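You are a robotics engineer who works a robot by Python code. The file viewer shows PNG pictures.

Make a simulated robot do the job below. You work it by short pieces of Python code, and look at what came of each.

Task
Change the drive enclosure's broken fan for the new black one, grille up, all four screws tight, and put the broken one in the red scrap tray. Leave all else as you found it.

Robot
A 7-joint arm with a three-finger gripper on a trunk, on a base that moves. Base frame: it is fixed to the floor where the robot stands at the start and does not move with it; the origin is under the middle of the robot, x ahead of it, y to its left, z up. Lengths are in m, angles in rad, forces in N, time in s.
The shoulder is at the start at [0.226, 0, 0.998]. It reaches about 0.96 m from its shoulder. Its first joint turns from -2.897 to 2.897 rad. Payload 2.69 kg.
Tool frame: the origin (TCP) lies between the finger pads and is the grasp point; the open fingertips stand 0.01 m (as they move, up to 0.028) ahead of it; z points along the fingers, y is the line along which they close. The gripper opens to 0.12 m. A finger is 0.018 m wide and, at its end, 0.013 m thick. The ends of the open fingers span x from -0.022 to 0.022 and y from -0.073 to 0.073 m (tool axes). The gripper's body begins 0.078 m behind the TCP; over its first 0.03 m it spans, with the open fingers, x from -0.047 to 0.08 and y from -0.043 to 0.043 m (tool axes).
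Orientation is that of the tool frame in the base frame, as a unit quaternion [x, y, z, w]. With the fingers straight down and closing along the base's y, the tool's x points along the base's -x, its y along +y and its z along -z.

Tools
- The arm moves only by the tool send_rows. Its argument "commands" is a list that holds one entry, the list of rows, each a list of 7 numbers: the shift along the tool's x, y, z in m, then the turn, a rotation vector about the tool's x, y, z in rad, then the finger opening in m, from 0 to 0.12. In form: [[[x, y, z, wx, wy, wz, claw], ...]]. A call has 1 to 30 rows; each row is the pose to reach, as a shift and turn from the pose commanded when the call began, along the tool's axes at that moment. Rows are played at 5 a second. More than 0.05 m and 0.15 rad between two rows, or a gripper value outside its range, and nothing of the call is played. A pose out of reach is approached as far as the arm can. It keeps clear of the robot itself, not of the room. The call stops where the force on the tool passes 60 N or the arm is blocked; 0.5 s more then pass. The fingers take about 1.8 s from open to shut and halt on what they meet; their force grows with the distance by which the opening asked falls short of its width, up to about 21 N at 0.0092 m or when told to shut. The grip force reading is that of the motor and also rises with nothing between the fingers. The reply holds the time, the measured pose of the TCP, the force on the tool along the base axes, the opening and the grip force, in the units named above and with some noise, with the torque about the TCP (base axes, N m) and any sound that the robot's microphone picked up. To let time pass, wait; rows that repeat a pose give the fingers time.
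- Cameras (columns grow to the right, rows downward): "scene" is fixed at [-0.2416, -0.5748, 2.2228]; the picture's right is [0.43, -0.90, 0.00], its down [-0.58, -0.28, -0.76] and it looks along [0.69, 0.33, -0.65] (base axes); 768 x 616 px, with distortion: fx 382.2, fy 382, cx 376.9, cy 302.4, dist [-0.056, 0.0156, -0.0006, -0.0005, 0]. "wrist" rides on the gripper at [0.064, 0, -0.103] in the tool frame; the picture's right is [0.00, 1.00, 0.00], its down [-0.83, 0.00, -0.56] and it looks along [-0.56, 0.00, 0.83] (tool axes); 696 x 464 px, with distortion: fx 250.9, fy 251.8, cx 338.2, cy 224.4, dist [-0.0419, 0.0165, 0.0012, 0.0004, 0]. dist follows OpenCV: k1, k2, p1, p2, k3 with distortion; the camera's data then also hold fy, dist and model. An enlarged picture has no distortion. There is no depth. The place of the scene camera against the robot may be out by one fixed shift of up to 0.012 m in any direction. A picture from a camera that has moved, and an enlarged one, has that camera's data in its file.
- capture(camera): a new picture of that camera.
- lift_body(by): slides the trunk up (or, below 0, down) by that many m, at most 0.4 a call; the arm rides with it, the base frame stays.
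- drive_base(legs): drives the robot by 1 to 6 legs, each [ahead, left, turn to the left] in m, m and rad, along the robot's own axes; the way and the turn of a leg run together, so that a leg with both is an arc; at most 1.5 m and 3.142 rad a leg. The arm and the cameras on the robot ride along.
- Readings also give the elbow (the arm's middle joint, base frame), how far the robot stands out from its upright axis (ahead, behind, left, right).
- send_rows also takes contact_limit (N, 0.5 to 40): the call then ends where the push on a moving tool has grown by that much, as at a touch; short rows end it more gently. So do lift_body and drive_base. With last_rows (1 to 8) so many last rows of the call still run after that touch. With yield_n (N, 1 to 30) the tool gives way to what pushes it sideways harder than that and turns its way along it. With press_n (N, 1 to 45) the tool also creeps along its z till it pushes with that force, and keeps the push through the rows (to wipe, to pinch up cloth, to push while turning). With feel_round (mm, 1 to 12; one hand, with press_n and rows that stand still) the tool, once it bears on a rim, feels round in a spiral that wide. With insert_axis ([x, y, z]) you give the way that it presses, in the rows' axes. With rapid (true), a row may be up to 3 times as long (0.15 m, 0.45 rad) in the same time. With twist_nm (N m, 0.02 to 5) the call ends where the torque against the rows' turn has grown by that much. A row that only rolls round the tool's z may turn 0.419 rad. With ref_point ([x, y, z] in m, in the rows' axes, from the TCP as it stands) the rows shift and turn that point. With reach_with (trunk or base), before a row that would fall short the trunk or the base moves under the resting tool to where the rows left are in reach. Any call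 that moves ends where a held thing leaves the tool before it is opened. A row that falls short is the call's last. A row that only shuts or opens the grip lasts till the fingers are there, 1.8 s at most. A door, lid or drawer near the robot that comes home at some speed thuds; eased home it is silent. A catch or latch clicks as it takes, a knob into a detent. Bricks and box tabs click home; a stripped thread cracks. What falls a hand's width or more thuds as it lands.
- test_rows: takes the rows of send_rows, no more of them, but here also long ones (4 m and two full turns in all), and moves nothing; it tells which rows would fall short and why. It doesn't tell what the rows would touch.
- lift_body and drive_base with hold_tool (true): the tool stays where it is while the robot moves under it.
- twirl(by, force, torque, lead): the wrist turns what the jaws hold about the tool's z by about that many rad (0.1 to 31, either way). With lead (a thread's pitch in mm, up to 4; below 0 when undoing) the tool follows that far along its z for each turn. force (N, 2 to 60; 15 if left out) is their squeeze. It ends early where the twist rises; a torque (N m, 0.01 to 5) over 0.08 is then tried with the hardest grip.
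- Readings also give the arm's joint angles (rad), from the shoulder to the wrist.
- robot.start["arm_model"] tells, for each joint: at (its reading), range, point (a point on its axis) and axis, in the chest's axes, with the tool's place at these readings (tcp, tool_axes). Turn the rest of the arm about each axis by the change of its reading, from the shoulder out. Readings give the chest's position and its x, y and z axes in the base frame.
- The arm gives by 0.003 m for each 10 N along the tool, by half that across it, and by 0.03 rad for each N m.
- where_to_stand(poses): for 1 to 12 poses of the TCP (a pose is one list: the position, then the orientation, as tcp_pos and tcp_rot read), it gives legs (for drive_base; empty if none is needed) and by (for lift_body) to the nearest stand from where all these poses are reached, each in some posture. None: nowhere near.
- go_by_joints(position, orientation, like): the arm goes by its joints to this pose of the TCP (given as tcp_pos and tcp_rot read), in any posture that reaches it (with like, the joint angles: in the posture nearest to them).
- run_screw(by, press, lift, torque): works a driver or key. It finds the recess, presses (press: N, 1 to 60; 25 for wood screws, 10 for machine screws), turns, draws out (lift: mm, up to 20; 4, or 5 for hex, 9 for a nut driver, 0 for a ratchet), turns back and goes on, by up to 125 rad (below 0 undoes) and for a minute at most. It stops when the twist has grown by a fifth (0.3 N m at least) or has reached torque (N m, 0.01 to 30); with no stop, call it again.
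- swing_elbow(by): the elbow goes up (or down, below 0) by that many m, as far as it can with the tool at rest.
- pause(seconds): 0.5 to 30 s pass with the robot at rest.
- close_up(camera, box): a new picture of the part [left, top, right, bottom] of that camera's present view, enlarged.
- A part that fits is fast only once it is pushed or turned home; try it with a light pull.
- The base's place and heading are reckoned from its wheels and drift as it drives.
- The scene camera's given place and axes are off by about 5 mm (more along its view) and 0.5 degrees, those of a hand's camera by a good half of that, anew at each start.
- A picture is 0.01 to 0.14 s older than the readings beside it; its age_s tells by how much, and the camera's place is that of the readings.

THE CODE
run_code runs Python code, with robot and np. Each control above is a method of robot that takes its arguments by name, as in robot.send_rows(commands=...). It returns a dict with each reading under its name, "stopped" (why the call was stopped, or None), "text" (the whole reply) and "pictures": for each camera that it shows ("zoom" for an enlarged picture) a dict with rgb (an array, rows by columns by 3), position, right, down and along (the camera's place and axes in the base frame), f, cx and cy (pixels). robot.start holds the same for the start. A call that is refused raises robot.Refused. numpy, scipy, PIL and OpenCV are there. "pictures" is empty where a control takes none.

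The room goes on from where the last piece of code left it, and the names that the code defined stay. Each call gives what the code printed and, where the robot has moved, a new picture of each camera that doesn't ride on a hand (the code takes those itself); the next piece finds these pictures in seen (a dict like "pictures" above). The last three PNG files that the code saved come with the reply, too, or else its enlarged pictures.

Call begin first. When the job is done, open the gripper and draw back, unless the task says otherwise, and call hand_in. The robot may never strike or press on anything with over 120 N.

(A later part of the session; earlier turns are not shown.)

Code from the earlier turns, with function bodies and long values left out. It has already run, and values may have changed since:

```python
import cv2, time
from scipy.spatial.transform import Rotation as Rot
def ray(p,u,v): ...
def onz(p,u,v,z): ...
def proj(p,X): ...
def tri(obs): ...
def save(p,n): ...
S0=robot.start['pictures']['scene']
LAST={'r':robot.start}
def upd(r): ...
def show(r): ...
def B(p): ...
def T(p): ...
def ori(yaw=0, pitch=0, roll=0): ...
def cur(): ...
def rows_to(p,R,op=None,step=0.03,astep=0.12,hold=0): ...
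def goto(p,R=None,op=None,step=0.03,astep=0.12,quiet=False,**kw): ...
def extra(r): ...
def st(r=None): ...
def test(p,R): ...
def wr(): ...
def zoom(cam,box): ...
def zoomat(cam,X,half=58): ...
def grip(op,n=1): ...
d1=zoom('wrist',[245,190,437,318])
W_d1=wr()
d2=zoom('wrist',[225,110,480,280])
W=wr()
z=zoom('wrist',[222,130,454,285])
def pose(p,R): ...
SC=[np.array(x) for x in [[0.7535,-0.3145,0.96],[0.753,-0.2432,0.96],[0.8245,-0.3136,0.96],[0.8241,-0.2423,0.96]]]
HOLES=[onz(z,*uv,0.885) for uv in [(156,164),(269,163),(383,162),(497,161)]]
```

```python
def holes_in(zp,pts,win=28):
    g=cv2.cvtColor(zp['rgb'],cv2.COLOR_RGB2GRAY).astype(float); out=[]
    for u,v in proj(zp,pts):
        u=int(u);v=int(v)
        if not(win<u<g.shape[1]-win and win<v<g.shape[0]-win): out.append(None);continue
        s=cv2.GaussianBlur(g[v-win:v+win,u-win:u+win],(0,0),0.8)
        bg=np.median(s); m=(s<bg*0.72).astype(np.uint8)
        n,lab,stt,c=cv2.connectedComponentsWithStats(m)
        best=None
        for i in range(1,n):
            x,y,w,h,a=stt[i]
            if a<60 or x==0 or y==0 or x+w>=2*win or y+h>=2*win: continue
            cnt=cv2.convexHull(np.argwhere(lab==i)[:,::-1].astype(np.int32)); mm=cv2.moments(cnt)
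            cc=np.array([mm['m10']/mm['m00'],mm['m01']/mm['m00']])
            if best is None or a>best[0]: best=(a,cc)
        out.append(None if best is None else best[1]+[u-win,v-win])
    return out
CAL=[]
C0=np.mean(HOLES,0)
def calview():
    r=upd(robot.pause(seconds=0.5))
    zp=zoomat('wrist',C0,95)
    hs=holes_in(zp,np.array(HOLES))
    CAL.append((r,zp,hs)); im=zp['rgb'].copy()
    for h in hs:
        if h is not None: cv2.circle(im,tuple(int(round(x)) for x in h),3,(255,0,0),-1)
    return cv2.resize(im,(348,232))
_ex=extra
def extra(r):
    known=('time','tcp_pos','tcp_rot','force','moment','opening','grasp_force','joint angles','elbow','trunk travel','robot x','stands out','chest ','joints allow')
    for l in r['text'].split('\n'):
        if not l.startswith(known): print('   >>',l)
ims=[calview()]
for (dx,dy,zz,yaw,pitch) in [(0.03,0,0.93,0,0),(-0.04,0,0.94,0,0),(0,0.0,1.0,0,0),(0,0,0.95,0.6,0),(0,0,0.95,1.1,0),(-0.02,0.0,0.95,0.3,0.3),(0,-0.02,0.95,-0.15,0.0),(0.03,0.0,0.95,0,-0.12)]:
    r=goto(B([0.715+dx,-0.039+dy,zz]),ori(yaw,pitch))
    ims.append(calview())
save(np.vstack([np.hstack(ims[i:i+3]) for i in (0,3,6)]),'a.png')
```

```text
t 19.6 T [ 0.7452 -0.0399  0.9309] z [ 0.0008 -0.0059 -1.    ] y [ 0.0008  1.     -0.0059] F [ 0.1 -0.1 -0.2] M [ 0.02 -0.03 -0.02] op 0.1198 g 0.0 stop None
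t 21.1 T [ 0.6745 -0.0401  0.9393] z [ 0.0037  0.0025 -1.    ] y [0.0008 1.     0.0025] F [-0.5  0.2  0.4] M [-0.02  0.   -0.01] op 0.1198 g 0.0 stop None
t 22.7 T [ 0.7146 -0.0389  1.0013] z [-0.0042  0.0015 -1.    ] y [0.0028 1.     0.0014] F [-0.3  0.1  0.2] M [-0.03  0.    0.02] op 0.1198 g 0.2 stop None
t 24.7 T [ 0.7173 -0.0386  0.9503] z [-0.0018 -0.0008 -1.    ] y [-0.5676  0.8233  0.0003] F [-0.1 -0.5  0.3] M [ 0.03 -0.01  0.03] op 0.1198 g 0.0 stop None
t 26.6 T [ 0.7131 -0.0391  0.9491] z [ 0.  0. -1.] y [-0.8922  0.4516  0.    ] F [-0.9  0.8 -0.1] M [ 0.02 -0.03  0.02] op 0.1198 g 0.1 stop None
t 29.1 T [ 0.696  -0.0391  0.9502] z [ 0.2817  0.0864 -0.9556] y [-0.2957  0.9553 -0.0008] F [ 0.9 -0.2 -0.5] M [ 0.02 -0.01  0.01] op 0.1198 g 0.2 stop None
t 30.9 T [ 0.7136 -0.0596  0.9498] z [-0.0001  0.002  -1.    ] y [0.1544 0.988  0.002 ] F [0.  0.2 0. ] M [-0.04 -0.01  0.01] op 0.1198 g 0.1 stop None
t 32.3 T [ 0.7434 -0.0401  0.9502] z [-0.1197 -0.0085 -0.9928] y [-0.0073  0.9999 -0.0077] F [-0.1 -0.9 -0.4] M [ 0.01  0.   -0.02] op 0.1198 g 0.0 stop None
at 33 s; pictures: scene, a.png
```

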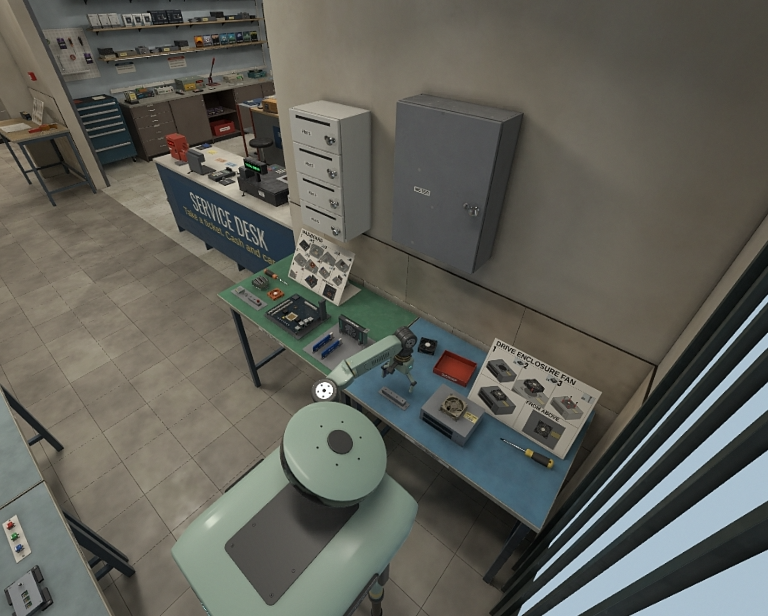

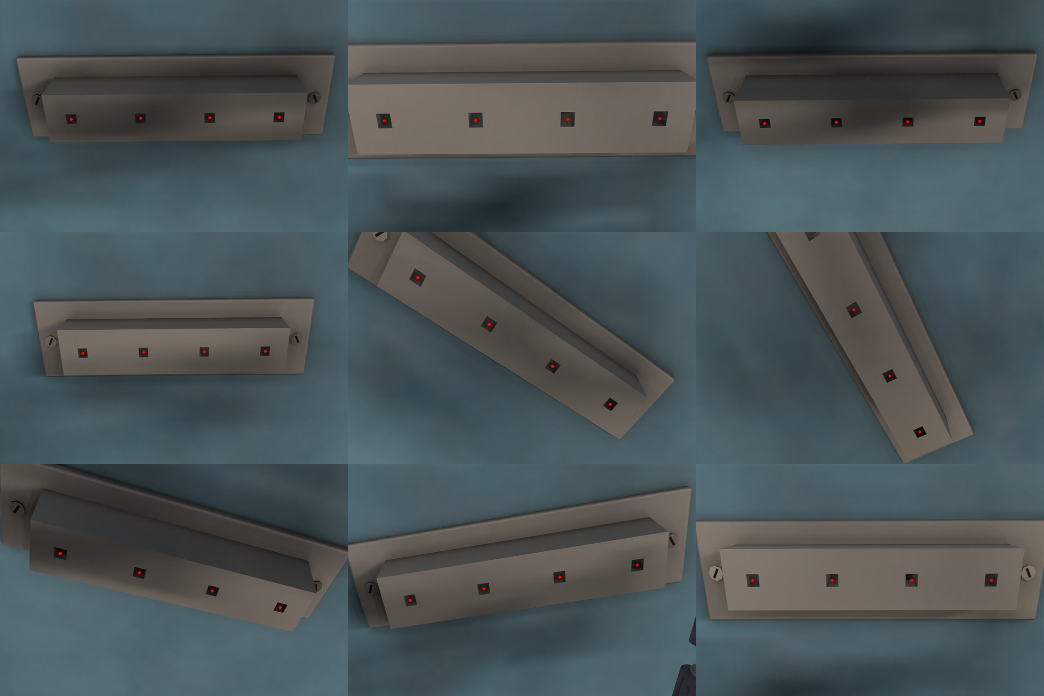

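```python
from scipy.optimize import least_squares
def camR(p): 
    M=np.stack([p['right'],p['down'],p['along']],1); U,_,V=np.linalg.svd(M); return U@V
def corr(p,x):
    Rc=camR(p); q=dict(p); q['position']=np.array(p['position'])+Rc@x[:3]
    R2=Rc@Rot.from_rotvec(x[3:6]).as_matrix(); q['right'],q['down'],q['along']=R2.T
    return q
def res(x,prior=True):
    out=[]
    P=x[6:].reshape(-1,3)
    for r,zp,hs in CAL:
        q=corr(zp,x[:6]); uv=proj(q,P)
        for i,h in enumerate(hs):
            if h is not None:
                dist=(P[i]-q['position'])@q['along']
                out+=list((uv[i]-h)*dist/q['f']*1000)
    if prior: out+=list(x[:3]/0.003*0.2)+list(x[3:6]/0.006*0.2)
    return np.array(out)
x0=np.r_[np.zeros(6),np.array(HOLES).ravel()]
s=least_squares(res,x0,x_scale=0.001)
print(s.x[:6]); print([T(p) for p in s.x[6:].reshape(-1,3)])
print('rms',res(x0,False).std(),res(s.x,False).std())
cov=np.linalg.inv(s.jac.T@s.jac)*res(s.x,False).var();print(np.sqrt(np.diag(cov))[:9])
print(np.round(res(s.x,False),2))
for r,zp,hs in CAL:
    Rt=Rot.from_quat(r['tcp_rot']).as_matrix()
    print(Rt.T@(zp['position']-np.array(r['tcp_pos'])),(Rt.T@camR(zp)).T.ravel())
```

```text
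[-0.0037  0.0018  0.0031  0.0072  0.0041  0.0115]
[array([ 0.7173, -0.0856,  0.8869]), array([ 0.7172, -0.0564,  0.887 ]), array([ 0.7171, -0.0272,  0.887 ]), array([0.7171, 0.0021, 0.887 ])]
rms 0.9157220063572745 0.4698471436591339
[0.0008 0.0009 0.001  0.0038 0.0039 0.004  0.0004 0.0004 0.0011]
[ 0.12  0.5   0.02  0.61 -0.18  0.62 -0.38  0.58  0.22 -0.79  0.37 -0.81  0.49 -0.71  0.59 -0.7  -0.02 -0.75 -0.02 -0.69 -0.04 -0.74 -0.12 -0.99
  0.52 -0.34  0.37 -0.41  0.19 -0.44  0.05 -0.45  0.18  0.11  0.19  0.21  0.27  0.28  0.33  0.39  0.08 -0.29  0.1  -0.16  0.12  0.07 -0.36  0.31
 -0.45  0.33 -0.58  0.23 -0.74  0.19  0.12  0.45  0.37  0.42  0.5   0.32  0.63  0.3  -0.84  0.54 -0.75  0.55 -0.71  0.59 -0.66  0.68]
[ 0.0655 -0.0003 -0.1057] [ 0.004   1.     -0.0013 -0.8309  0.0026 -0.5563 -0.5563  0.0033  0.831 ]
[ 0.0642 -0.0002 -0.1039] [ 0.0051  1.      0.     -0.8328  0.0043 -0.5536 -0.5536  0.0028  0.8328]
[ 0.0628 -0.0002 -0.1047] [ 0.0061  1.     -0.001  -0.8306  0.0045 -0.5568 -0.5568  0.0043  0.8307]
[ 0.0636 -0.0009 -0.1043] [ 0.0052  1.     -0.0021 -0.8313  0.0031 -0.5558 -0.5558  0.0046  0.8313]
[ 0.0653 -0.0001 -0.103 ] [ 0.0041  1.     -0.0003 -0.8314  0.0032 -0.5557 -0.5557  0.0025  0.8314]
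[ 0.0643 -0.0013 -0.1032] [ 0.0039  1.     -0.001  -0.8317  0.0027 -0.5553 -0.5553  0.003   0.8317]
[ 0.0655  0.0003 -0.1037] [ 0.0038  1.      0.0009 -0.8299  0.0037 -0.5579 -0.5579  0.0014  0.8299]
[ 0.0635  0.0002 -0.1032] [ 0.0055  1.     -0.0007 -0.832   0.0042 -0.5548 -0.5548  0.0036  0.832 ]
[ 0.0656  0.0009 -0.103 ] [ 0.004   1.     -0.0008 -0.8291  0.0029 -0.5591 -0.5591  0.0029  0.8291]
at 33 s; pictures: none, as the robot has not moved
```

```python
t0=time.time()
ps=[wr() for i in range(12)]
print(time.time()-t0)
P=np.array([p['position'] for p in ps]);print(P.std(0),P[:4]);print(np.array([p['along'] for p in ps]).std(0))
rs=[robot.pause(seconds=0.5) for i in range(8)]
print(np.array([r['tcp_pos'] for r in rs]),np.array([r['tcp_rot'] for r in rs]),[r['time'] for r in rs])
ps=[wr() for i in range(4)]
print(np.array([p['position'] for p in ps]))
```

```text
5.011388063430786
[0. 0. 0.] [[ 0.6559 -0.2206  1.0602]
 [ 0.6559 -0.2206  1.0602]
 [ 0.6559 -0.2206  1.0602]
 [ 0.6559 -0.2206  1.0602]]
[0. 0. 0.]
[[ 0.7065 -0.2355  0.9501]
 [ 0.7065 -0.2355  0.9501]
 [ 0.7065 -0.2355  0.9501]
 [ 0.7065 -0.2355  0.9501]
 [ 0.7065 -0.2355  0.9501]
 [ 0.7065 -0.2355  0.9501]
 [ 0.7065 -0.2355  0.9501]
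 [ 0.7065 -0.2355  0.9501]] [[ 0.13   0.99   0.006 -0.059]
 [ 0.13   0.99   0.006 -0.059]
 [ 0.13   0.99   0.006 -0.059]
 [ 0.13   0.99   0.006 -0.059]
 [ 0.13   0.99   0.006 -0.059]
 [ 0.13   0.99   0.006 -0.059]
 [ 0.13   0.99   0.006 -0.059]
 [ 0.13   0.99   0.006 -0.059]] [33.3, 33.8, 34.3, 34.8, 35.3, 35.8, 36.3, 36.9]
[[ 0.6559 -0.2206  1.0602]
 [ 0.6559 -0.2206  1.0602]
 [ 0.6559 -0.2206  1.0602]
 [ 0.6559 -0.2206  1.0602]]
at 37 s; pictures: scene
```

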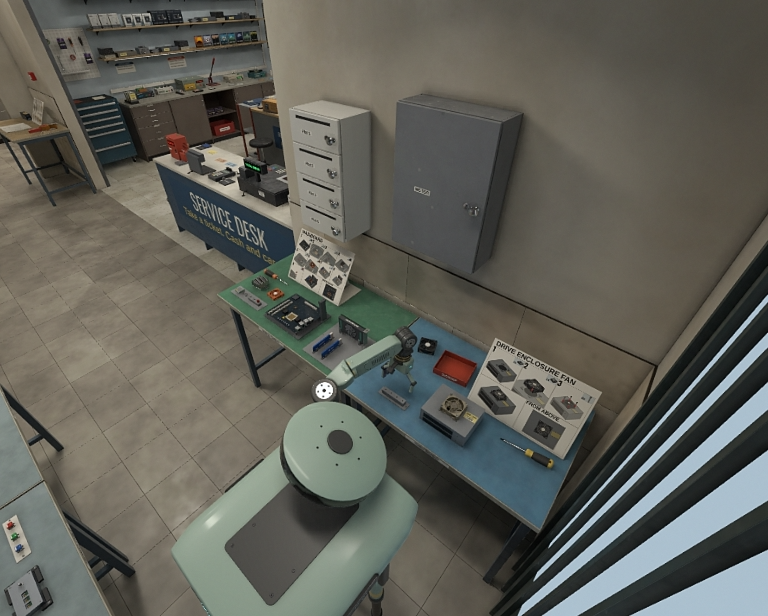

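```python
r=goto(B([0.70,-0.04,0.98]),ori())
grip(0.0)
Wc=wr();save(Wc,'a.png')
f0=zoom('wrist',[270,150,410,290]);save(f0,'b.png')
zs=zoomat('scene',np.array(LAST['r']['tcp_pos'])+[0,0,0.02],28);save(zs,'c.png')
```

```text
t 37.7 T [ 0.7014 -0.0404  0.9809] z [ 0.0054  0.0048 -1.    ] y [0.0028 1.     0.0048] F [-0.  -1.5 -0.2] M [-0.01 -0.    0.02] op 0.1198 g 0.0 stop None
t 39.4 T [ 0.7011 -0.0405  0.9808] z [ 0.0037  0.0025 -1.    ] y [0.0028 1.     0.0025] F [ 0.7  0.4 -0.1] M [-0.03 -0.02  0.02] op 0.0001 g 11.2 stop None
   >> mean force: [-0.06, -0.1, 0.06]
at 39 s; pictures: scene, a.png, b.png, c.png
```

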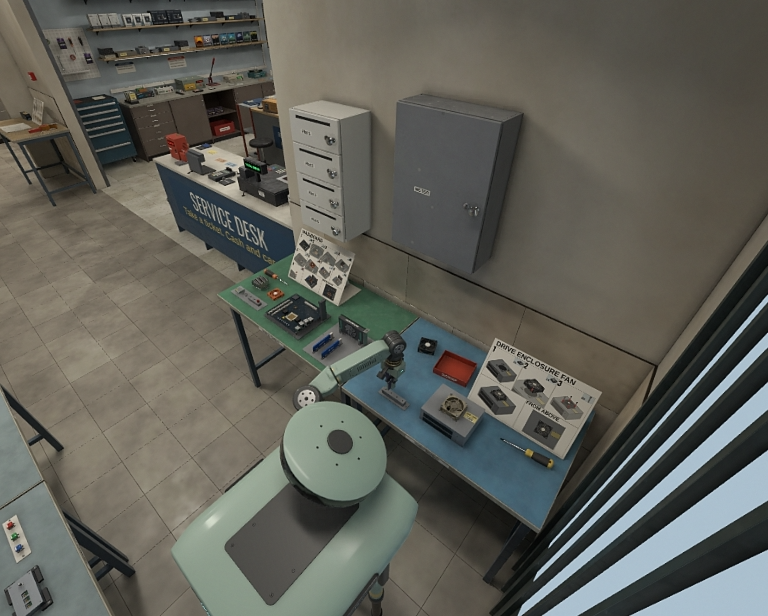

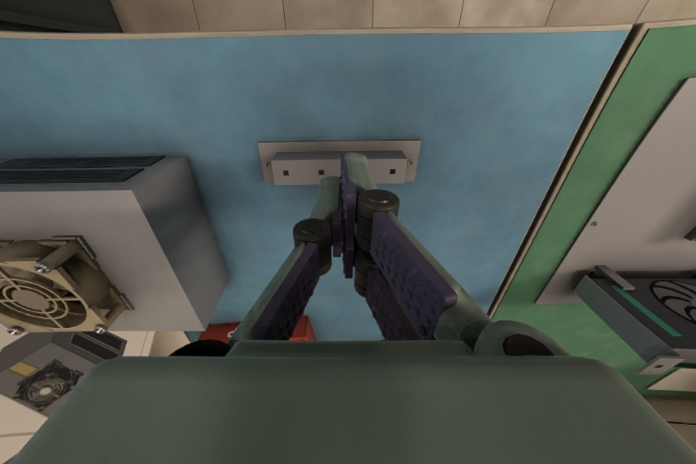

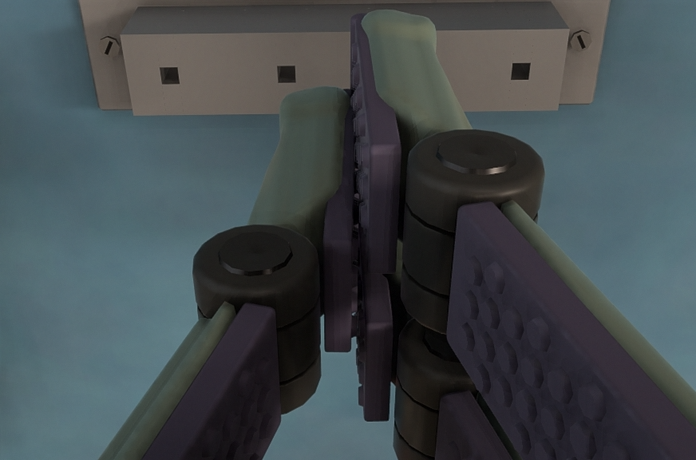

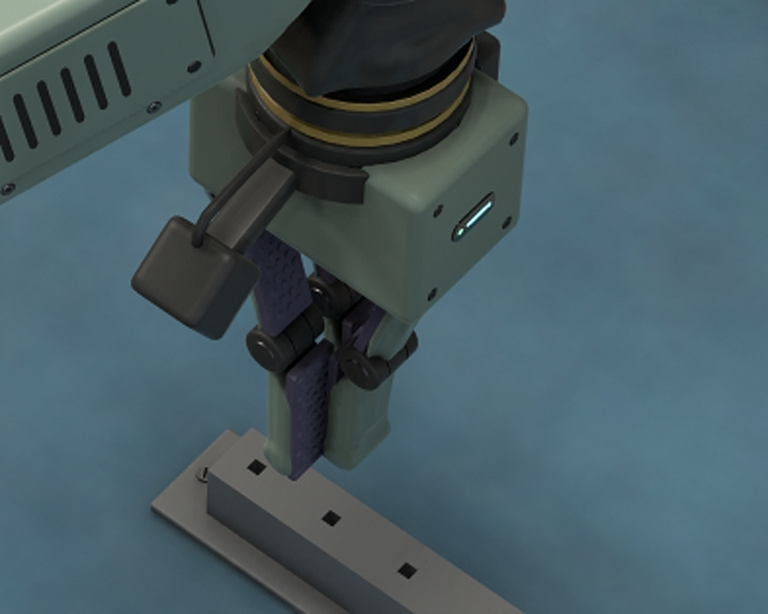

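```python
grip(0.02)
f1=zoom('wrist',[270,140,410,280]);save(f1,'a.png')
grip(0.06)
f2=zoom('wrist',[230,130,470,290]);save(f2,'b.png')
grip(0.12)
f3=zoom('wrist',[420,155,630,315]);save(f3,'c.png')
print({k:v for k,v in f1.items() if k!='rgb'},f1['rgb'].shape)
```

```text
t 40.2 T [ 0.7011 -0.0405  0.9808] z [ 0.0037  0.0025 -1.    ] y [0.0028 1.     0.0025] F [-0.4 -0.6  0.1] M [ 0.02  0.04 -0.01] op 0.0205 g 0.0 stop None
   >> mean force: [0.02, 0.14, 0.02]
t 41.2 T [ 0.7011 -0.0405  0.9808] z [ 0.0037  0.0025 -1.    ] y [0.0028 1.     0.0025] F [-0.6 -0.7  0.5] M [-0.01 -0.05  0.01] op 0.0598 g 0.1 stop None
   >> mean force: [-0.14, -0.11, -0.23]
t 42.4 T [ 0.7011 -0.0405  0.9808] z [ 0.0037  0.0025 -1.    ] y [0.0028 1.     0.0025] F [-1.2 -0.3  0.8] M [-0.01  0.01  0.  ] op 0.1194 g 0.0 stop None
   >> mean force: [-0.06, -0.05, 0.08]
{'position': array([ 0.6012, -0.2072,  1.084 ]), 'right': array([0.2647, 0.9644, 0.0009]), 'down': array([ 0.7997, -0.2201,  0.5586]), 'along': array([ 0.5389, -0.1471, -0.8294]), 'f': 821.2, 'cx': 342.0, 'cy': 277.6, 'age_s': 0.039} (460, 696, 3)
at 42 s; pictures: scene, a.png, b.png, c.png
```

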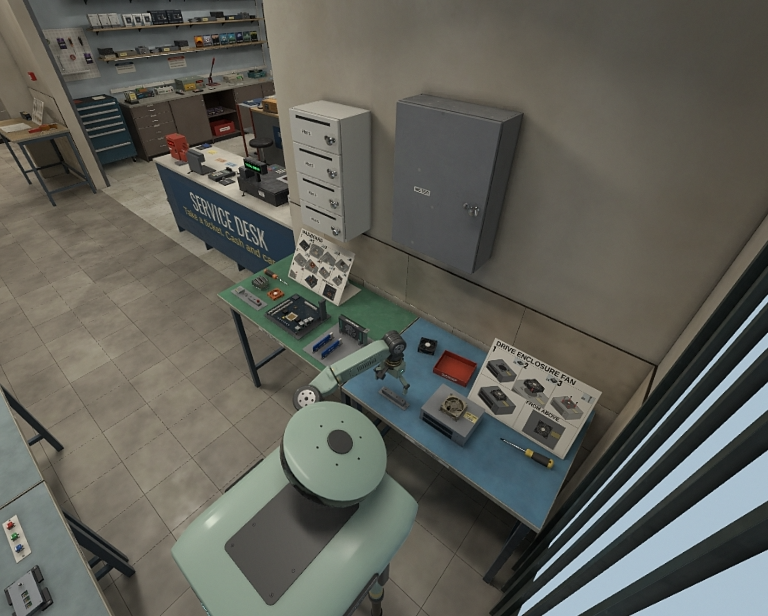

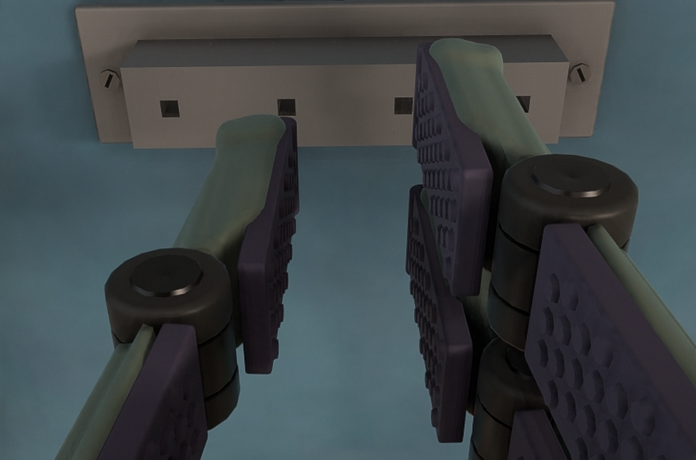

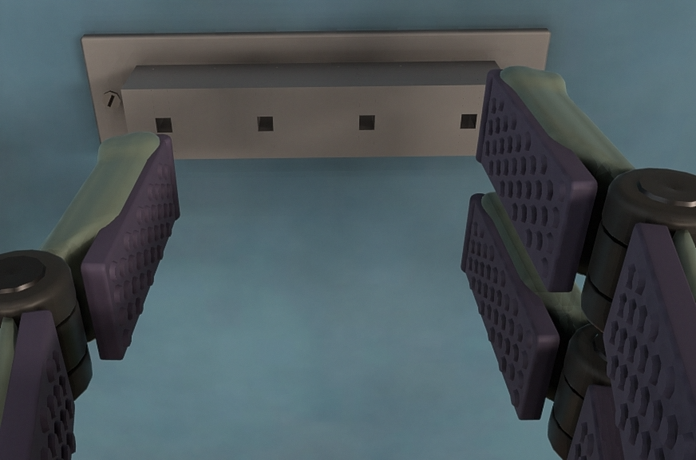

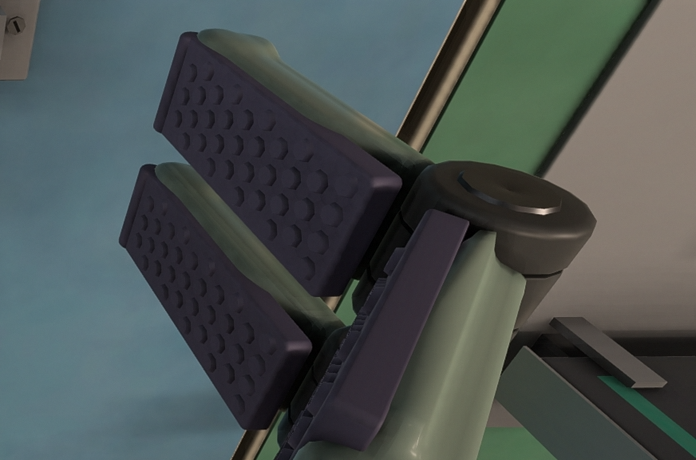

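```python
Ms=[];Ps=[]
for r,zp,hs in CAL:
    Rt=Rot.from_quat(r['tcp_rot']).as_matrix()
    Ps.append(Rt.T@(zp['position']-np.array(r['tcp_pos'])));Ms.append(Rt.T@camR(zp))
PC0=np.mean(Ps,0);RC0=Rot.from_matrix(np.array(Ms)).mean().as_matrix();print(PC0,RC0.T)
def toolcam(p,x=np.zeros(6)):
    q=dict(p);q['position']=PC0;q['right'],q['down'],q['along']=RC0.T
    return corr(q,x)
def ony(p,u,v,y):
    o,d=ray(p,u,v); return o+d*(y-o[1])/d[1]
for x in (np.zeros(6),s.x[:6]):
    q=toolcam(f3,x)
    print('open')
    for uv in [(182,33),(153,128),(143,165),(119,244),(372,180),(315,295),(283,345),(243,428)]:
        print(ony(q,*uv,0.06))
    q=toolcam(f2,x)
    print('60')
    for uv in [(488,72),(476,160),(471,195),(461,268),(572,183),(553,292),(539,336),(520,418)]:
        print(ony(q,*uv,0.03))
    for uv in [(172,135),(179,215),(107,265),(121,358)]:
        print(ony(q,*uv,-0.03))
```

```text
[ 0.0645 -0.0002 -0.1038] [[ 0.0046  1.     -0.0007]
 [-0.8311  0.0035 -0.5561]
 [-0.5561  0.0031  0.8311]]
open
[0.0238 0.06   0.006 ]
[0.0066 0.06   0.0059]
[-0.0006  0.06    0.0055]
[-0.0184  0.06    0.0053]
[ 0.0246  0.06   -0.0399]
[ 0.0088  0.06   -0.0404]
[-0.0002  0.06   -0.0396]
[-0.0157  0.06   -0.0402]
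60
[0.0251 0.03   0.0168]
[0.0088 0.03   0.0164]
[0.0016 0.03   0.0164]
[-0.0147  0.03    0.0161]
[ 0.0272  0.03   -0.0295]
[ 0.013   0.03   -0.0313]
[ 0.005   0.03   -0.0301]
[-0.0101  0.03   -0.0301]
[ 0.004  -0.03    0.0389]
[-0.0143 -0.03    0.0367]
[ 0.0073 -0.03   -0.0167]
[-0.0092 -0.03   -0.0183]
open
[0.0191 0.06   0.0125]
[0.0009 0.06   0.0127]
[-0.0068  0.06    0.0124]
[-0.0256  0.06    0.0126]
[ 0.0192  0.06   -0.0351]
[ 0.0024  0.06   -0.0354]
[-0.0072  0.06   -0.0345]
[-0.0237  0.06   -0.0348]
60
[0.019  0.03   0.0291]
[0.0011 0.03   0.0293]
[-0.0069  0.03    0.0296]
[-0.0251  0.03    0.0299]
[ 0.0204  0.03   -0.0201]
[ 0.0045  0.03   -0.0217]
[-0.0044  0.03   -0.0202]
[-0.0216  0.03   -0.0198]
[ 0.0075 -0.03    0.0278]
[-0.0087 -0.03    0.0252]
[ 0.0111 -0.03   -0.0241]
[-0.0033 -0.03   -0.0257]
at 42 s; pictures: none, as the robot has not moved
```

```python
f4=zoom('wrist',[130,175,280,295]);save(f4,'a.png')
save(cv2.resize(f3['rgb'][0:280,90:330],None,fx=3,fy=3,interpolation=cv2.INTER_CUBIC),'b.png')
```

```text
at 42 s; pictures: a.png, b.png
```

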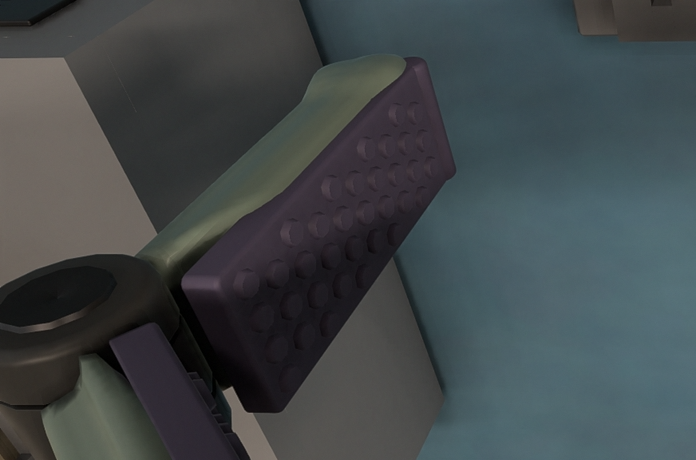

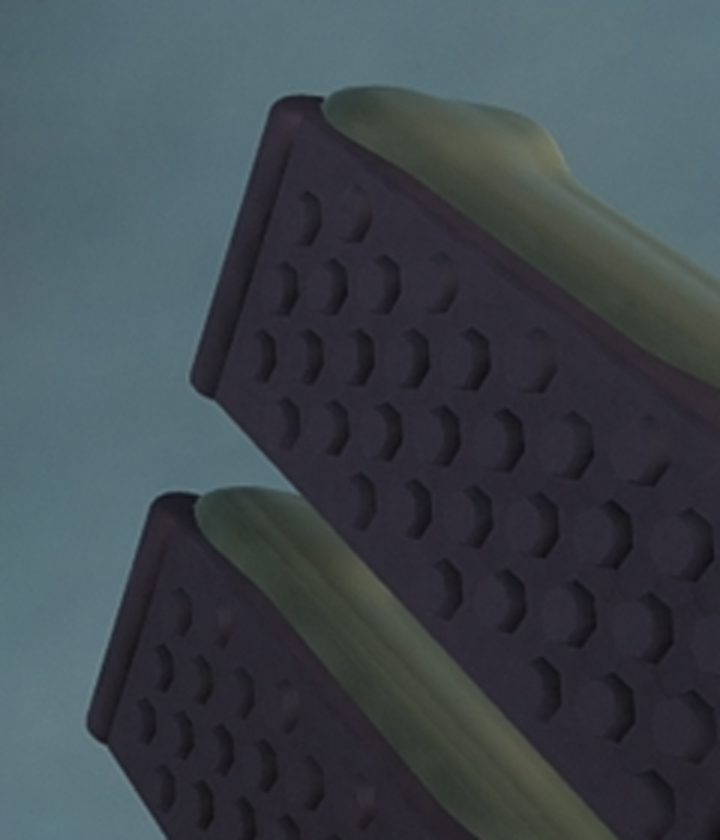

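```python
FP=[(f3,0,1,[(182,32.7),(153,130),(142,165),(118,245.7)]),(f4,0,-1,[(425,57),(457,176)]),
    (f2,1,1,[(488,70),(475,161),(470,195),(460,269)]),(f2,1,-1,[(172,135),(180,216)]),
    (f1,2,1,[(417,43),(411,145),(409,187),(405,268)]),(f1,2,-1,[(297,118),(300,208)])]
OPS=[0.1194,0.0598,0.0205]
def toolpose(r,p):
    Rt=camR(p)@RC0.T
    return 0.5*(np.array(r['tcp_pos'])+np.array(p['position'])-Rt@PC0),Rt
def fixcam(p,r,x):
    t,Rt=toolpose(r,p);q=dict(p);q['position']=t+Rt@PC0
    return corr(q,x)
def res2(x,parts=False):
    c=x[:6];w,d=x[6:8];zt=x[8:11];c0=x[11:14];a=x[14];sp=x[15]
    P=np.array([c0+B([np.sin(a),np.cos(a),0])*sp*(i-1.5) for i in range(4)])
    o1=[];o2=[]
    for k,(r,zp,hs) in enumerate(CAL):
        q=fixcam(zp,r,c); q['position']=q['position']+x[16+3*k:19+3*k]; uv=proj(q,P)
        for i,h in enumerate(hs):
            if h is not None: o1+=list((uv[i]-h)/0.6)
    for p,k,sg,uvs in FP:
        xs=[0.013+w,0.013-w,-0.013+w,-0.013-w] if sg>0 else [w,-w]
        X=np.array([[xx,sg*(OPS[k]/2-d),zt[k]] for xx in xs])
        o2+=list((proj(toolcam(p,c),X)-np.array(uvs)).ravel()/1.5)
    pr=list(c[:3]/0.003)+list(c[3:]/0.006)+list(x[16:]/0.0005)+[(sp-0.03)/0.0002,(zt[0]-0.01)/0.001]
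    if parts: return np.array(o1),np.array(o2)
    return np.array(o1+o2+pr)
x0=np.r_[np.zeros(6),0.009,0,0.01,0.024,0.028,C0,0,0.03,np.zeros(3*len(CAL))]
s2=least_squares(res2,x0,x_scale=0.001)
cov=np.linalg.inv(s2.jac.T@s2.jac)
print(s2.x[:16]);print(np.sqrt(np.diag(cov))[:16]);print(s2.x[16:].reshape(-1,3))
a,b=res2(s2.x,True);print(a.std(),np.round(b,1));print(T(s2.x[11:14]))
```

```text
[-0.0025  0.0005  0.0005  0.0019 -0.      0.0018  0.009   0.0003  0.0094  0.0259  0.0277  0.68   -0.23    0.8857 -0.0107  0.0297]
[0.0004 0.0006 0.0008 0.0031 0.0026 0.0014 0.0001 0.0001 0.0008 0.0009 0.0009 0.0003 0.0002 0.001  0.0017 0.0001]
[[ 0.     -0.0001  0.0001]
 [-0.0001  0.0004 -0.0001]
 [-0.0005 -0.0002 -0.0006]
 [ 0.0002  0.0004 -0.0002]
 [-0.0004  0.0003  0.0001]
 [ 0.0001 -0.0001  0.0001]
 [-0.0002 -0.0002 -0.0004]
 [ 0.0005 -0.0002  0.0008]
 [ 0.0005 -0.0003  0.0002]]
0.2864504229122138 [ 0.1  0.1 -0.2 -0.4 -0.5  1.4 -0.3 -0.9 -0.1  1.3 -0.2 -1.1 -0.6 -0.2 -0.4 -0.6 -0.3  0.5 -0.5  0.4  0.1  0.2  1.   0.7  0.6 -1.2  0.8 -0.3  0.6
 -1.2  0.2  1.2 -0.3 -0.9 -0.5  1.3]
[ 0.7166 -0.0417  0.8857]
at 42 s; pictures: none, as the robot has not moved
```

```python
CX=s2.x[:6].copy()
def wc(box=None):
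    p=wr() if box is None else zoom('wrist',box)
    return fixcam(p,LAST['r'],CX)
def wcat(X,half=58):
    p=wc(); u,v=proj(p,X)[0]; hv=half*2/3
    u=np.clip(u,half,696-half);v=np.clip(v,hv,464-hv)
    return wc([u-half,v-hv,u+half,v+hv])
def tc(p): return toolcam(p,CX)
def tp(p): 
    # tool pose belonging to a corrected picture
    q=toolcam(p,CX); R=camR(p)@camR(q).T
    return np.array(p['position'])-R@q['position'],R
W=wc()
for uv in [(100,39),(300,36),(600,31)]: print(T(onz(W,*uv,0.858)))
am=robot.start['arm_model']
AQ=np.array(am['at']);AP=np.array(am['point']);AA=np.array(am['axis']);AA/=np.linalg.norm(AA,axis=1)[:,None];RNG=np.array(am['range'])
def fk(q):
    R=np.eye(3);t=np.zeros(3);pts=[]
    for i in range(7):
        pts.append(R@AP[i]+t)
        Ri=Rot.from_rotvec(AA[i]*(q[i]-AQ[i])).as_matrix();ti=AP[i]-Ri@AP[i]
        t=R@ti+t;R=R@Ri
    return R@np.array(am['tcp'])+t,R@np.array(am['tool_axes']).T,np.array(pts)
r=LAST['r'];p,R,pts=fk(r['joint angles']);Rc=np.array(r['chest axes']).T
print(Rc@p+r['chest position'],r['tcp_pos'],T(r['chest position']))
for Y in (-0.5,-0.6):
  for roll in (0,np.pi):
    print(Y,roll,robot.where_to_stand(poses=[pose(B([x,Y,zz]),ori(0,np.pi/2,roll)) for x,zz in ((0.52,0.876),(0.61,0.876),(0.6,0.95))])['text'])
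test(B([0.857,-0.625,0.89]),ori(np.pi/2))
```

```text
[ 0.6227 -0.2185  0.858 ]
[ 0.622  -0.0705  0.858 ]
[0.619 0.148 0.858]
[ 0.6643 -0.2254  0.9797] [0.6654, -0.2247, 0.9808] [ 0.1925 -0.2743  0.9993]
-0.5 0 legs: [[0.0, 0.075, 0.0]]
by: 0.0
-0.5 3.141592653589793 legs: [[0.0, 0.075, 0.0]]
by: 0.0
-0.6 0 legs: []
by: 0.0
-0.6 3.141592653589793 legs: []
by: 0.0
every row is in reach
at 42 s; pictures: scene
```

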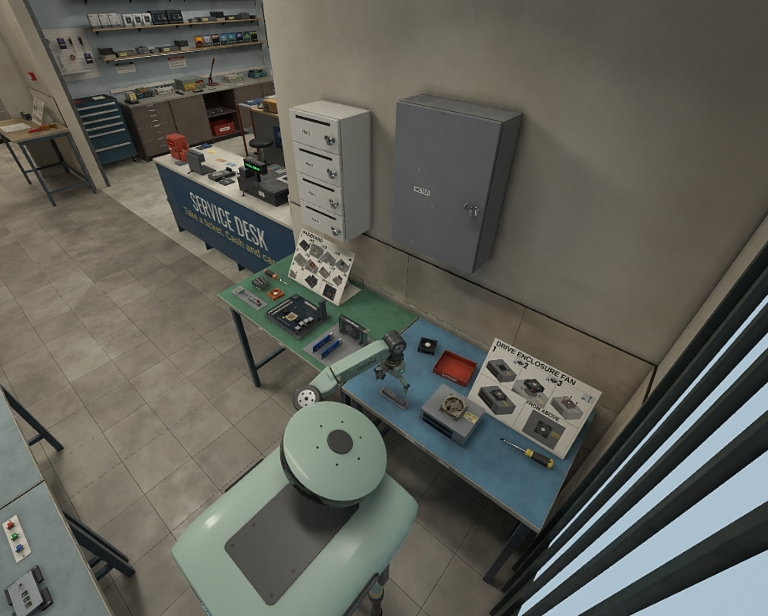

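```python
for uv in [(0,383),(43,481),(112,616)]: print('rear table',T(onz(S0,*uv,0.86)))
r=goto(B([0.69,-0.04,1.06]),ori(),op=0.07,quiet=True)
r=goto(B([0.72,-0.58,1.06]),ori(),quiet=True)
r=goto(B([0.74,-0.60,0.99]),ori(),quiet=True)
DC=B([0.85,-0.58,0.872])
e1=wcat(DC,105);save(e1,'a.png')
r=goto(B([0.78,-0.62,0.99]),ori(np.pi/2),quiet=True)
r=goto(B([0.85,-0.62,0.96]),ori(np.pi/2))
e2=wcat(DC,150);save(e2,'b.png');save(wc(),'c.png')
print(LAST['r']['joint angles'])
```

```text
rear table [-0.425  1.358  0.86 ]
rear table [-0.4279  0.6921  0.86  ]
rear table [-0.4163  0.0951  0.86  ]
t 53.2 T [ 0.8485 -0.6212  0.9613] z [-0.0008 -0.0044 -1.    ] y [-1.      0.0014  0.0008] F [ 0.5 -0.2 -0.3] M [0.01 0.   0.01] op 0.0707 g 0.1 stop None
[0.115, 1.95, 1.696, 0.855, 1.203, 1.723, 0.599]
at 53 s; pictures: scene, a.png, b.png, c.png
```

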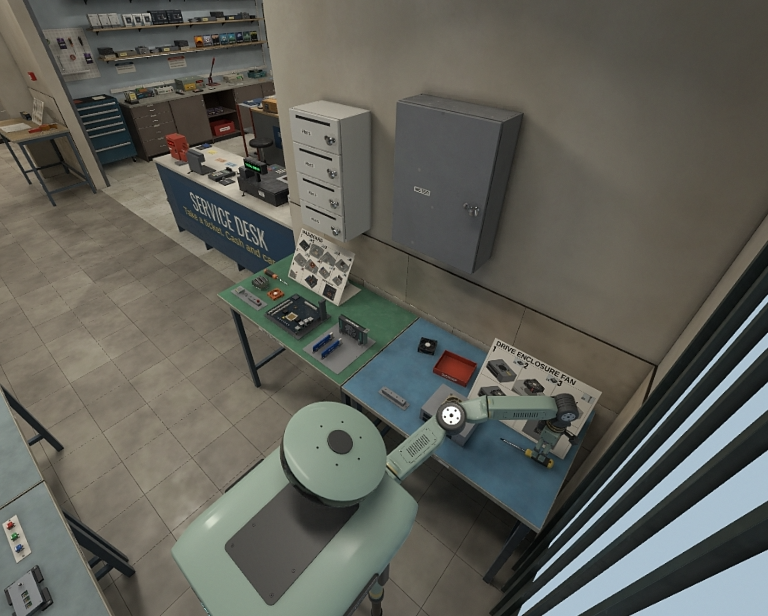

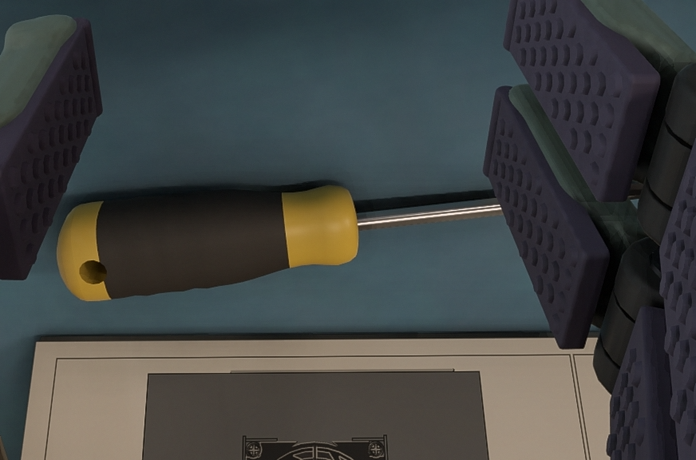

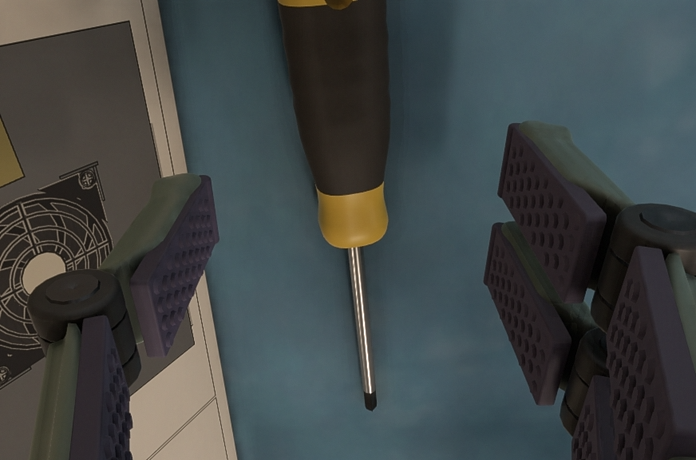

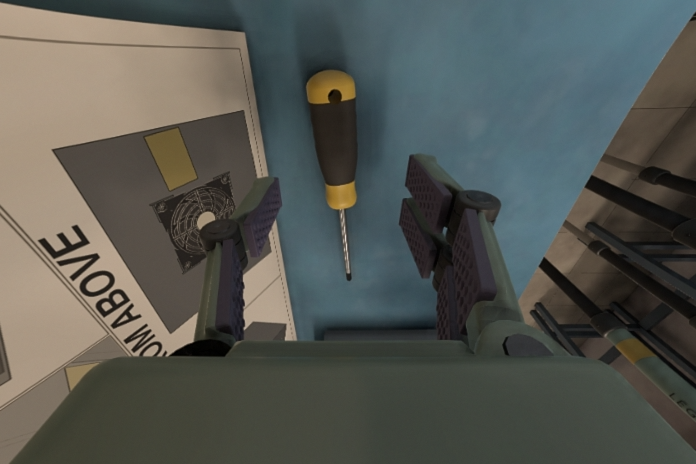

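```python
W=wc();D1=corr(d1,CX);D2=corr(d2,CX)
tipP,e=tri([(D1,656,179),(e2,371,410)]);print('tip',T(tipP),e)
X,e=tri([(D1,611,183),(D2,614,279),(e2,370,396)]);print('blk',T(X),e)
X,e=tri([(D1,351,205),(D2,376,302.5),(e1,358,225),(e2,354,238)]);print('collar',T(X),e)
X,e=tri([(D1,76,260),(D2,125,349),(e1,93,271),(W,335,96)]);print('hole',T(X),e)
endP,e=tri([(D1,40,243),(D2,91,337),(e1,57,254),(W,330,70)]);print('end',T(endP),e)
X,e=tri([(D1,24,329),(D2,76,424),(e1,37,341),(W,245,32)]);print('sheet corner',T(X),e)
# handle width
for v,ul,ur in [(30,281,387),(100,294,390),(190,317,384),(215,318,388)]:
    a=onz(e2,ul,v,0.874);b=onz(e2,ur,v,0.874);print(T((a+b)/2),np.linalg.norm(a-b))
```

```text
tip [ 0.8389 -0.4754  0.864 ] [0.00035, 0.00035]
blk [ 0.8392 -0.4909  0.8675] [0.00068, 0.00105, 0.00148]
collar [ 0.848  -0.577   0.8697] [0.00133, 0.00085, 0.00133, 0.00047]
hole [ 0.8537 -0.6654  0.8893] [0.00103, 0.00085, 0.00023, 0.00047]
end [ 0.8565 -0.6802  0.8781] [0.00069, 0.00128, 0.00077, 0.00051]
sheet corner [ 0.9122 -0.7005  0.8638] [0.0009, 0.00092, 0.00034, 0.00047]
[ 0.8552 -0.6527  0.874 ] 0.03300280876069718
[ 0.8527 -0.6312  0.874 ] 0.0318975771694278
[ 0.8497 -0.5988  0.874 ] 0.02436675631130642
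[ 0.8487 -0.5887  0.874 ] 0.02614448041022802
at 53 s; pictures: none, as the robot has not moved
```

```python
DRV_END0=endP.copy();DRV_TIP0=tipP.copy()
def fm(n=20):
    rs=[upd(robot.pause(seconds=0.5)) for i in range(n)]
    F=[];
    for r in rs:
        F.append(r.get('mean force',r['force']))
    return T(np.mean(F,0)),T(np.mean([r['moment'] for r in rs],0))
YAW0=np.pi/2+np.radians(4.9)
r=goto(B([0.8531,-0.640,0.93]),ori(YAW0),op=0.06)
F0,M0=fm(30);print(F0,M0,LAST['r'].keys())
r=goto(B([0.8531,-0.640,0.892]),ori(YAW0),contact_limit=5)
save(wc(),'a.png')
```

```text
t 54.1 T [ 0.8526 -0.6408  0.9293] z [ 0.0016 -0.0011 -1.    ] y [-0.9969 -0.0782 -0.0015] F [-0.4  0.6 -0.1] M [ 0.   -0.01 -0.03] op 0.0606 g 0.1 stop None
[0.0659 0.1339 0.0803] [ 0.0029  0.0008 -0.    ] dict_keys(['stopped', 'text', 'time', 'tcp_pos', 'tcp_rot', 'force', 'mean force', 'moment', 'opening', 'grasp_force', 'joint angles', 'elbow', 'trunk travel left (down, up)', 'robot x, y, heading', 'stands out', 'chest position', 'chest axes', 'pictures'])
t 71.4 T [ 0.8528 -0.6407  0.8919] z [ 0.0005 -0.0028 -1.    ] y [-0.9962 -0.0866 -0.0003] F [-0.   0.4 -0.3] M [0.04 0.01 0.  ] op 0.0606 g 0.1 stop None
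at 71 s; pictures: scene, a.png
```

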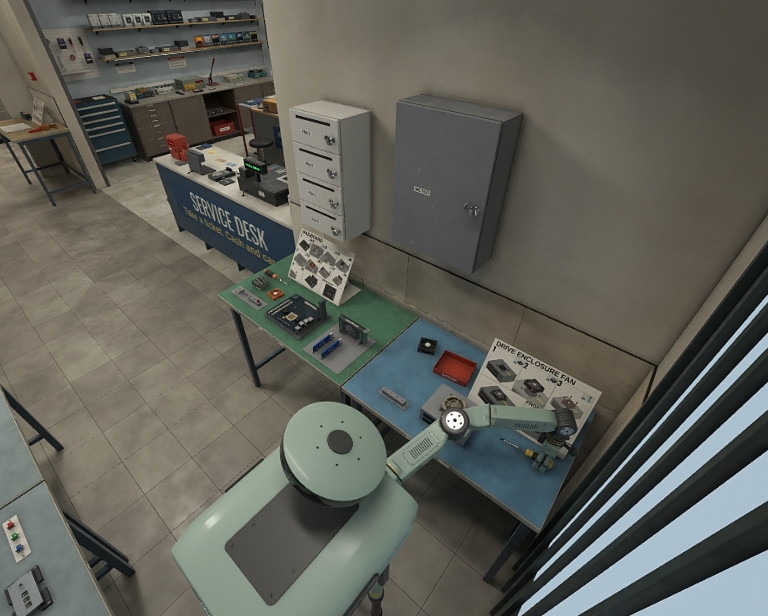

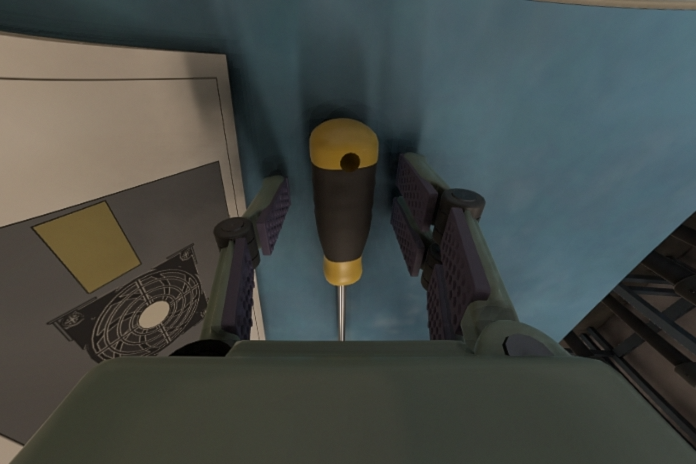

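```python
grip(0.04);grip(0.0,2)
PICK0=cur()
r=goto(cur()[0]+[0,0,0.04],None,step=0.01)
F1,M1=fm(40);print(F1,M1)
save(wc(),'a.png')
save(zoomat('scene',cur()[0],40),'b.png')
```

```text
t 72.1 T [ 0.8529 -0.6412  0.8918] z [-0.0006 -0.0044 -1.    ] y [-0.9962 -0.0866  0.001 ] F [ 1.4 -0.1 -1.3] M [-0.01 -0.01  0.  ] op 0.0402 g 0.0 stop None
   >> mean force: [0.04, -0.01, 0.07]
t 73.1 T [ 0.8528 -0.6413  0.8919] z [ 0.001  -0.0056 -1.    ] y [-0.996  -0.0894 -0.0005] F [-0.3 -0.4  0.7] M [0.01 0.   0.05] op 0.0333 g 21.5 stop None
   >> mean force: [-0.37, -0.21, 0.14]
t 75.1 T [ 0.8539 -0.6397  0.9322] z [ 0.0016 -0.0011 -1.    ] y [-0.9964 -0.0853 -0.0015] F [-0.3 -0.7 -0.4] M [-0.01 -0.01  0.  ] op 0.0 g 15.2 stop stopped in row 5: the held thing left the tool; the commanded pose is now the measured one
   >> stopped in row 5: the held thing left the tool; the commanded pose is now the measured one
[ 0.0133  0.0423 -0.0605] [0.0007 0.0033 0.0025]
at 95 s; pictures: scene, a.png, b.png
```

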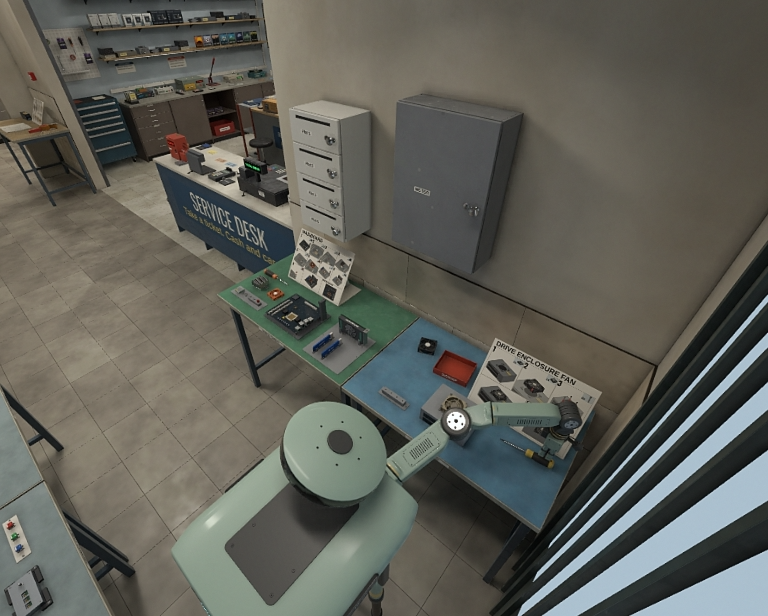

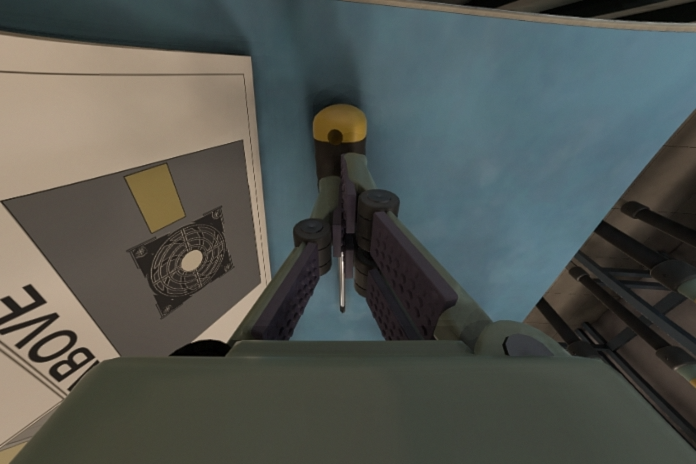

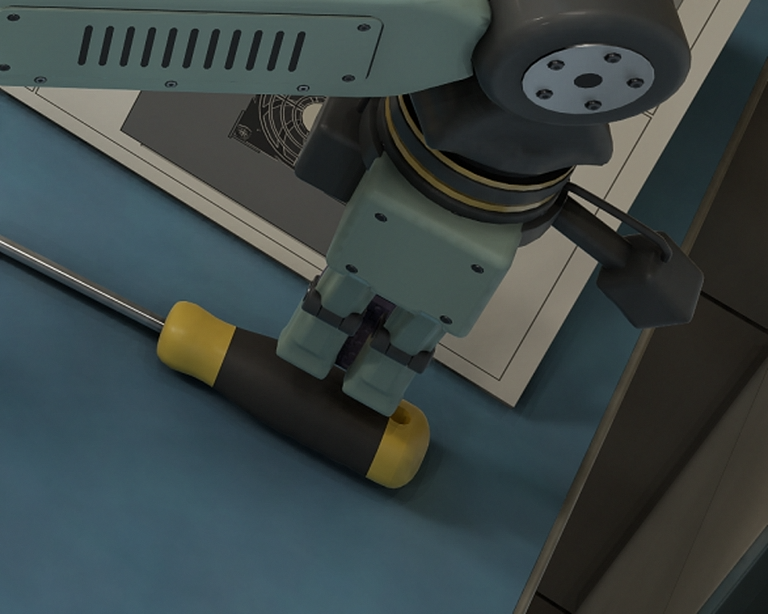

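```python
grip(0.06)
g1=wc([250,85,430,330]);save(g1,'a.png')
r=goto(B([0.76,-0.63,0.93]),ori(YAW0),op=0.035)
g2=wc([60,70,420,330]);save(g2,'b.png')
r=goto(B([0.76,-0.63,0.897]),ori(YAW0),quiet=True)
r=goto(B([0.76,-0.63,0.875]),ori(YAW0),step=0.002,contact_limit=3)
print(fm(3)); st()
r=goto(B([0.76,-0.63,0.93]),ori(YAW0),op=0.06)
```

```text
t 96.6 T [ 0.8539 -0.6397  0.9322] z [ 0.0016 -0.0011 -1.    ] y [-0.9964 -0.0853 -0.0015] F [-0.  -0.2 -0.1] M [ 0.02 -0.   -0.02] op 0.0601 g 0.1 stop None
   >> mean force: [-0.02, 0.0, 0.09]
t 97.9 T [ 0.7588 -0.6318  0.9281] z [ 0.0044 -0.0006 -1.    ] y [-0.9962 -0.0866 -0.0044] F [-0.7 -0.6  0.6] M [-0.01  0.02 -0.01] op 0.035 g 0.1 stop None
t 100.6 T [ 0.7599 -0.6293  0.8894] z [-0.0039 -0.0021 -1.    ] y [-0.9963 -0.0853  0.0041] F [-0.3  0.3  1.2] M [-0.01 -0.04 -0.04] op 0.035 g 0.5 stop stopped in row 7: the force on the tool changed by as much as was asked; the commanded pose now lies on the row's line, as far along as the tool got
   >> stopped in row 7: the force on the tool changed by as much as was asked; the commanded pose now lies on the row's line, as far along as the tool got
(array([0.133 , 0.3338, 0.2567]), array([ 0.003 , -0.0234, -0.0033]))
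t 102.1 T [ 0.7599 -0.6293  0.8894] z [-0.0056 -0.001  -1.    ] y [-0.9963 -0.0853  0.0056] F [0.5 0.2 0.2] M [ 0.01 -0.02  0.  ] op 0.035 g 0.1 stop None
t 103.1 T [ 0.7592 -0.6312  0.9298] z [-0.0056 -0.001  -1.    ] y [-0.9963 -0.0853  0.0056] F [-0.8 -0.2 -0.3] M [ 0.01  0.   -0.02] op 0.0601 g 0.0 stop None
at 103 s; pictures: scene, a.png, b.png
```

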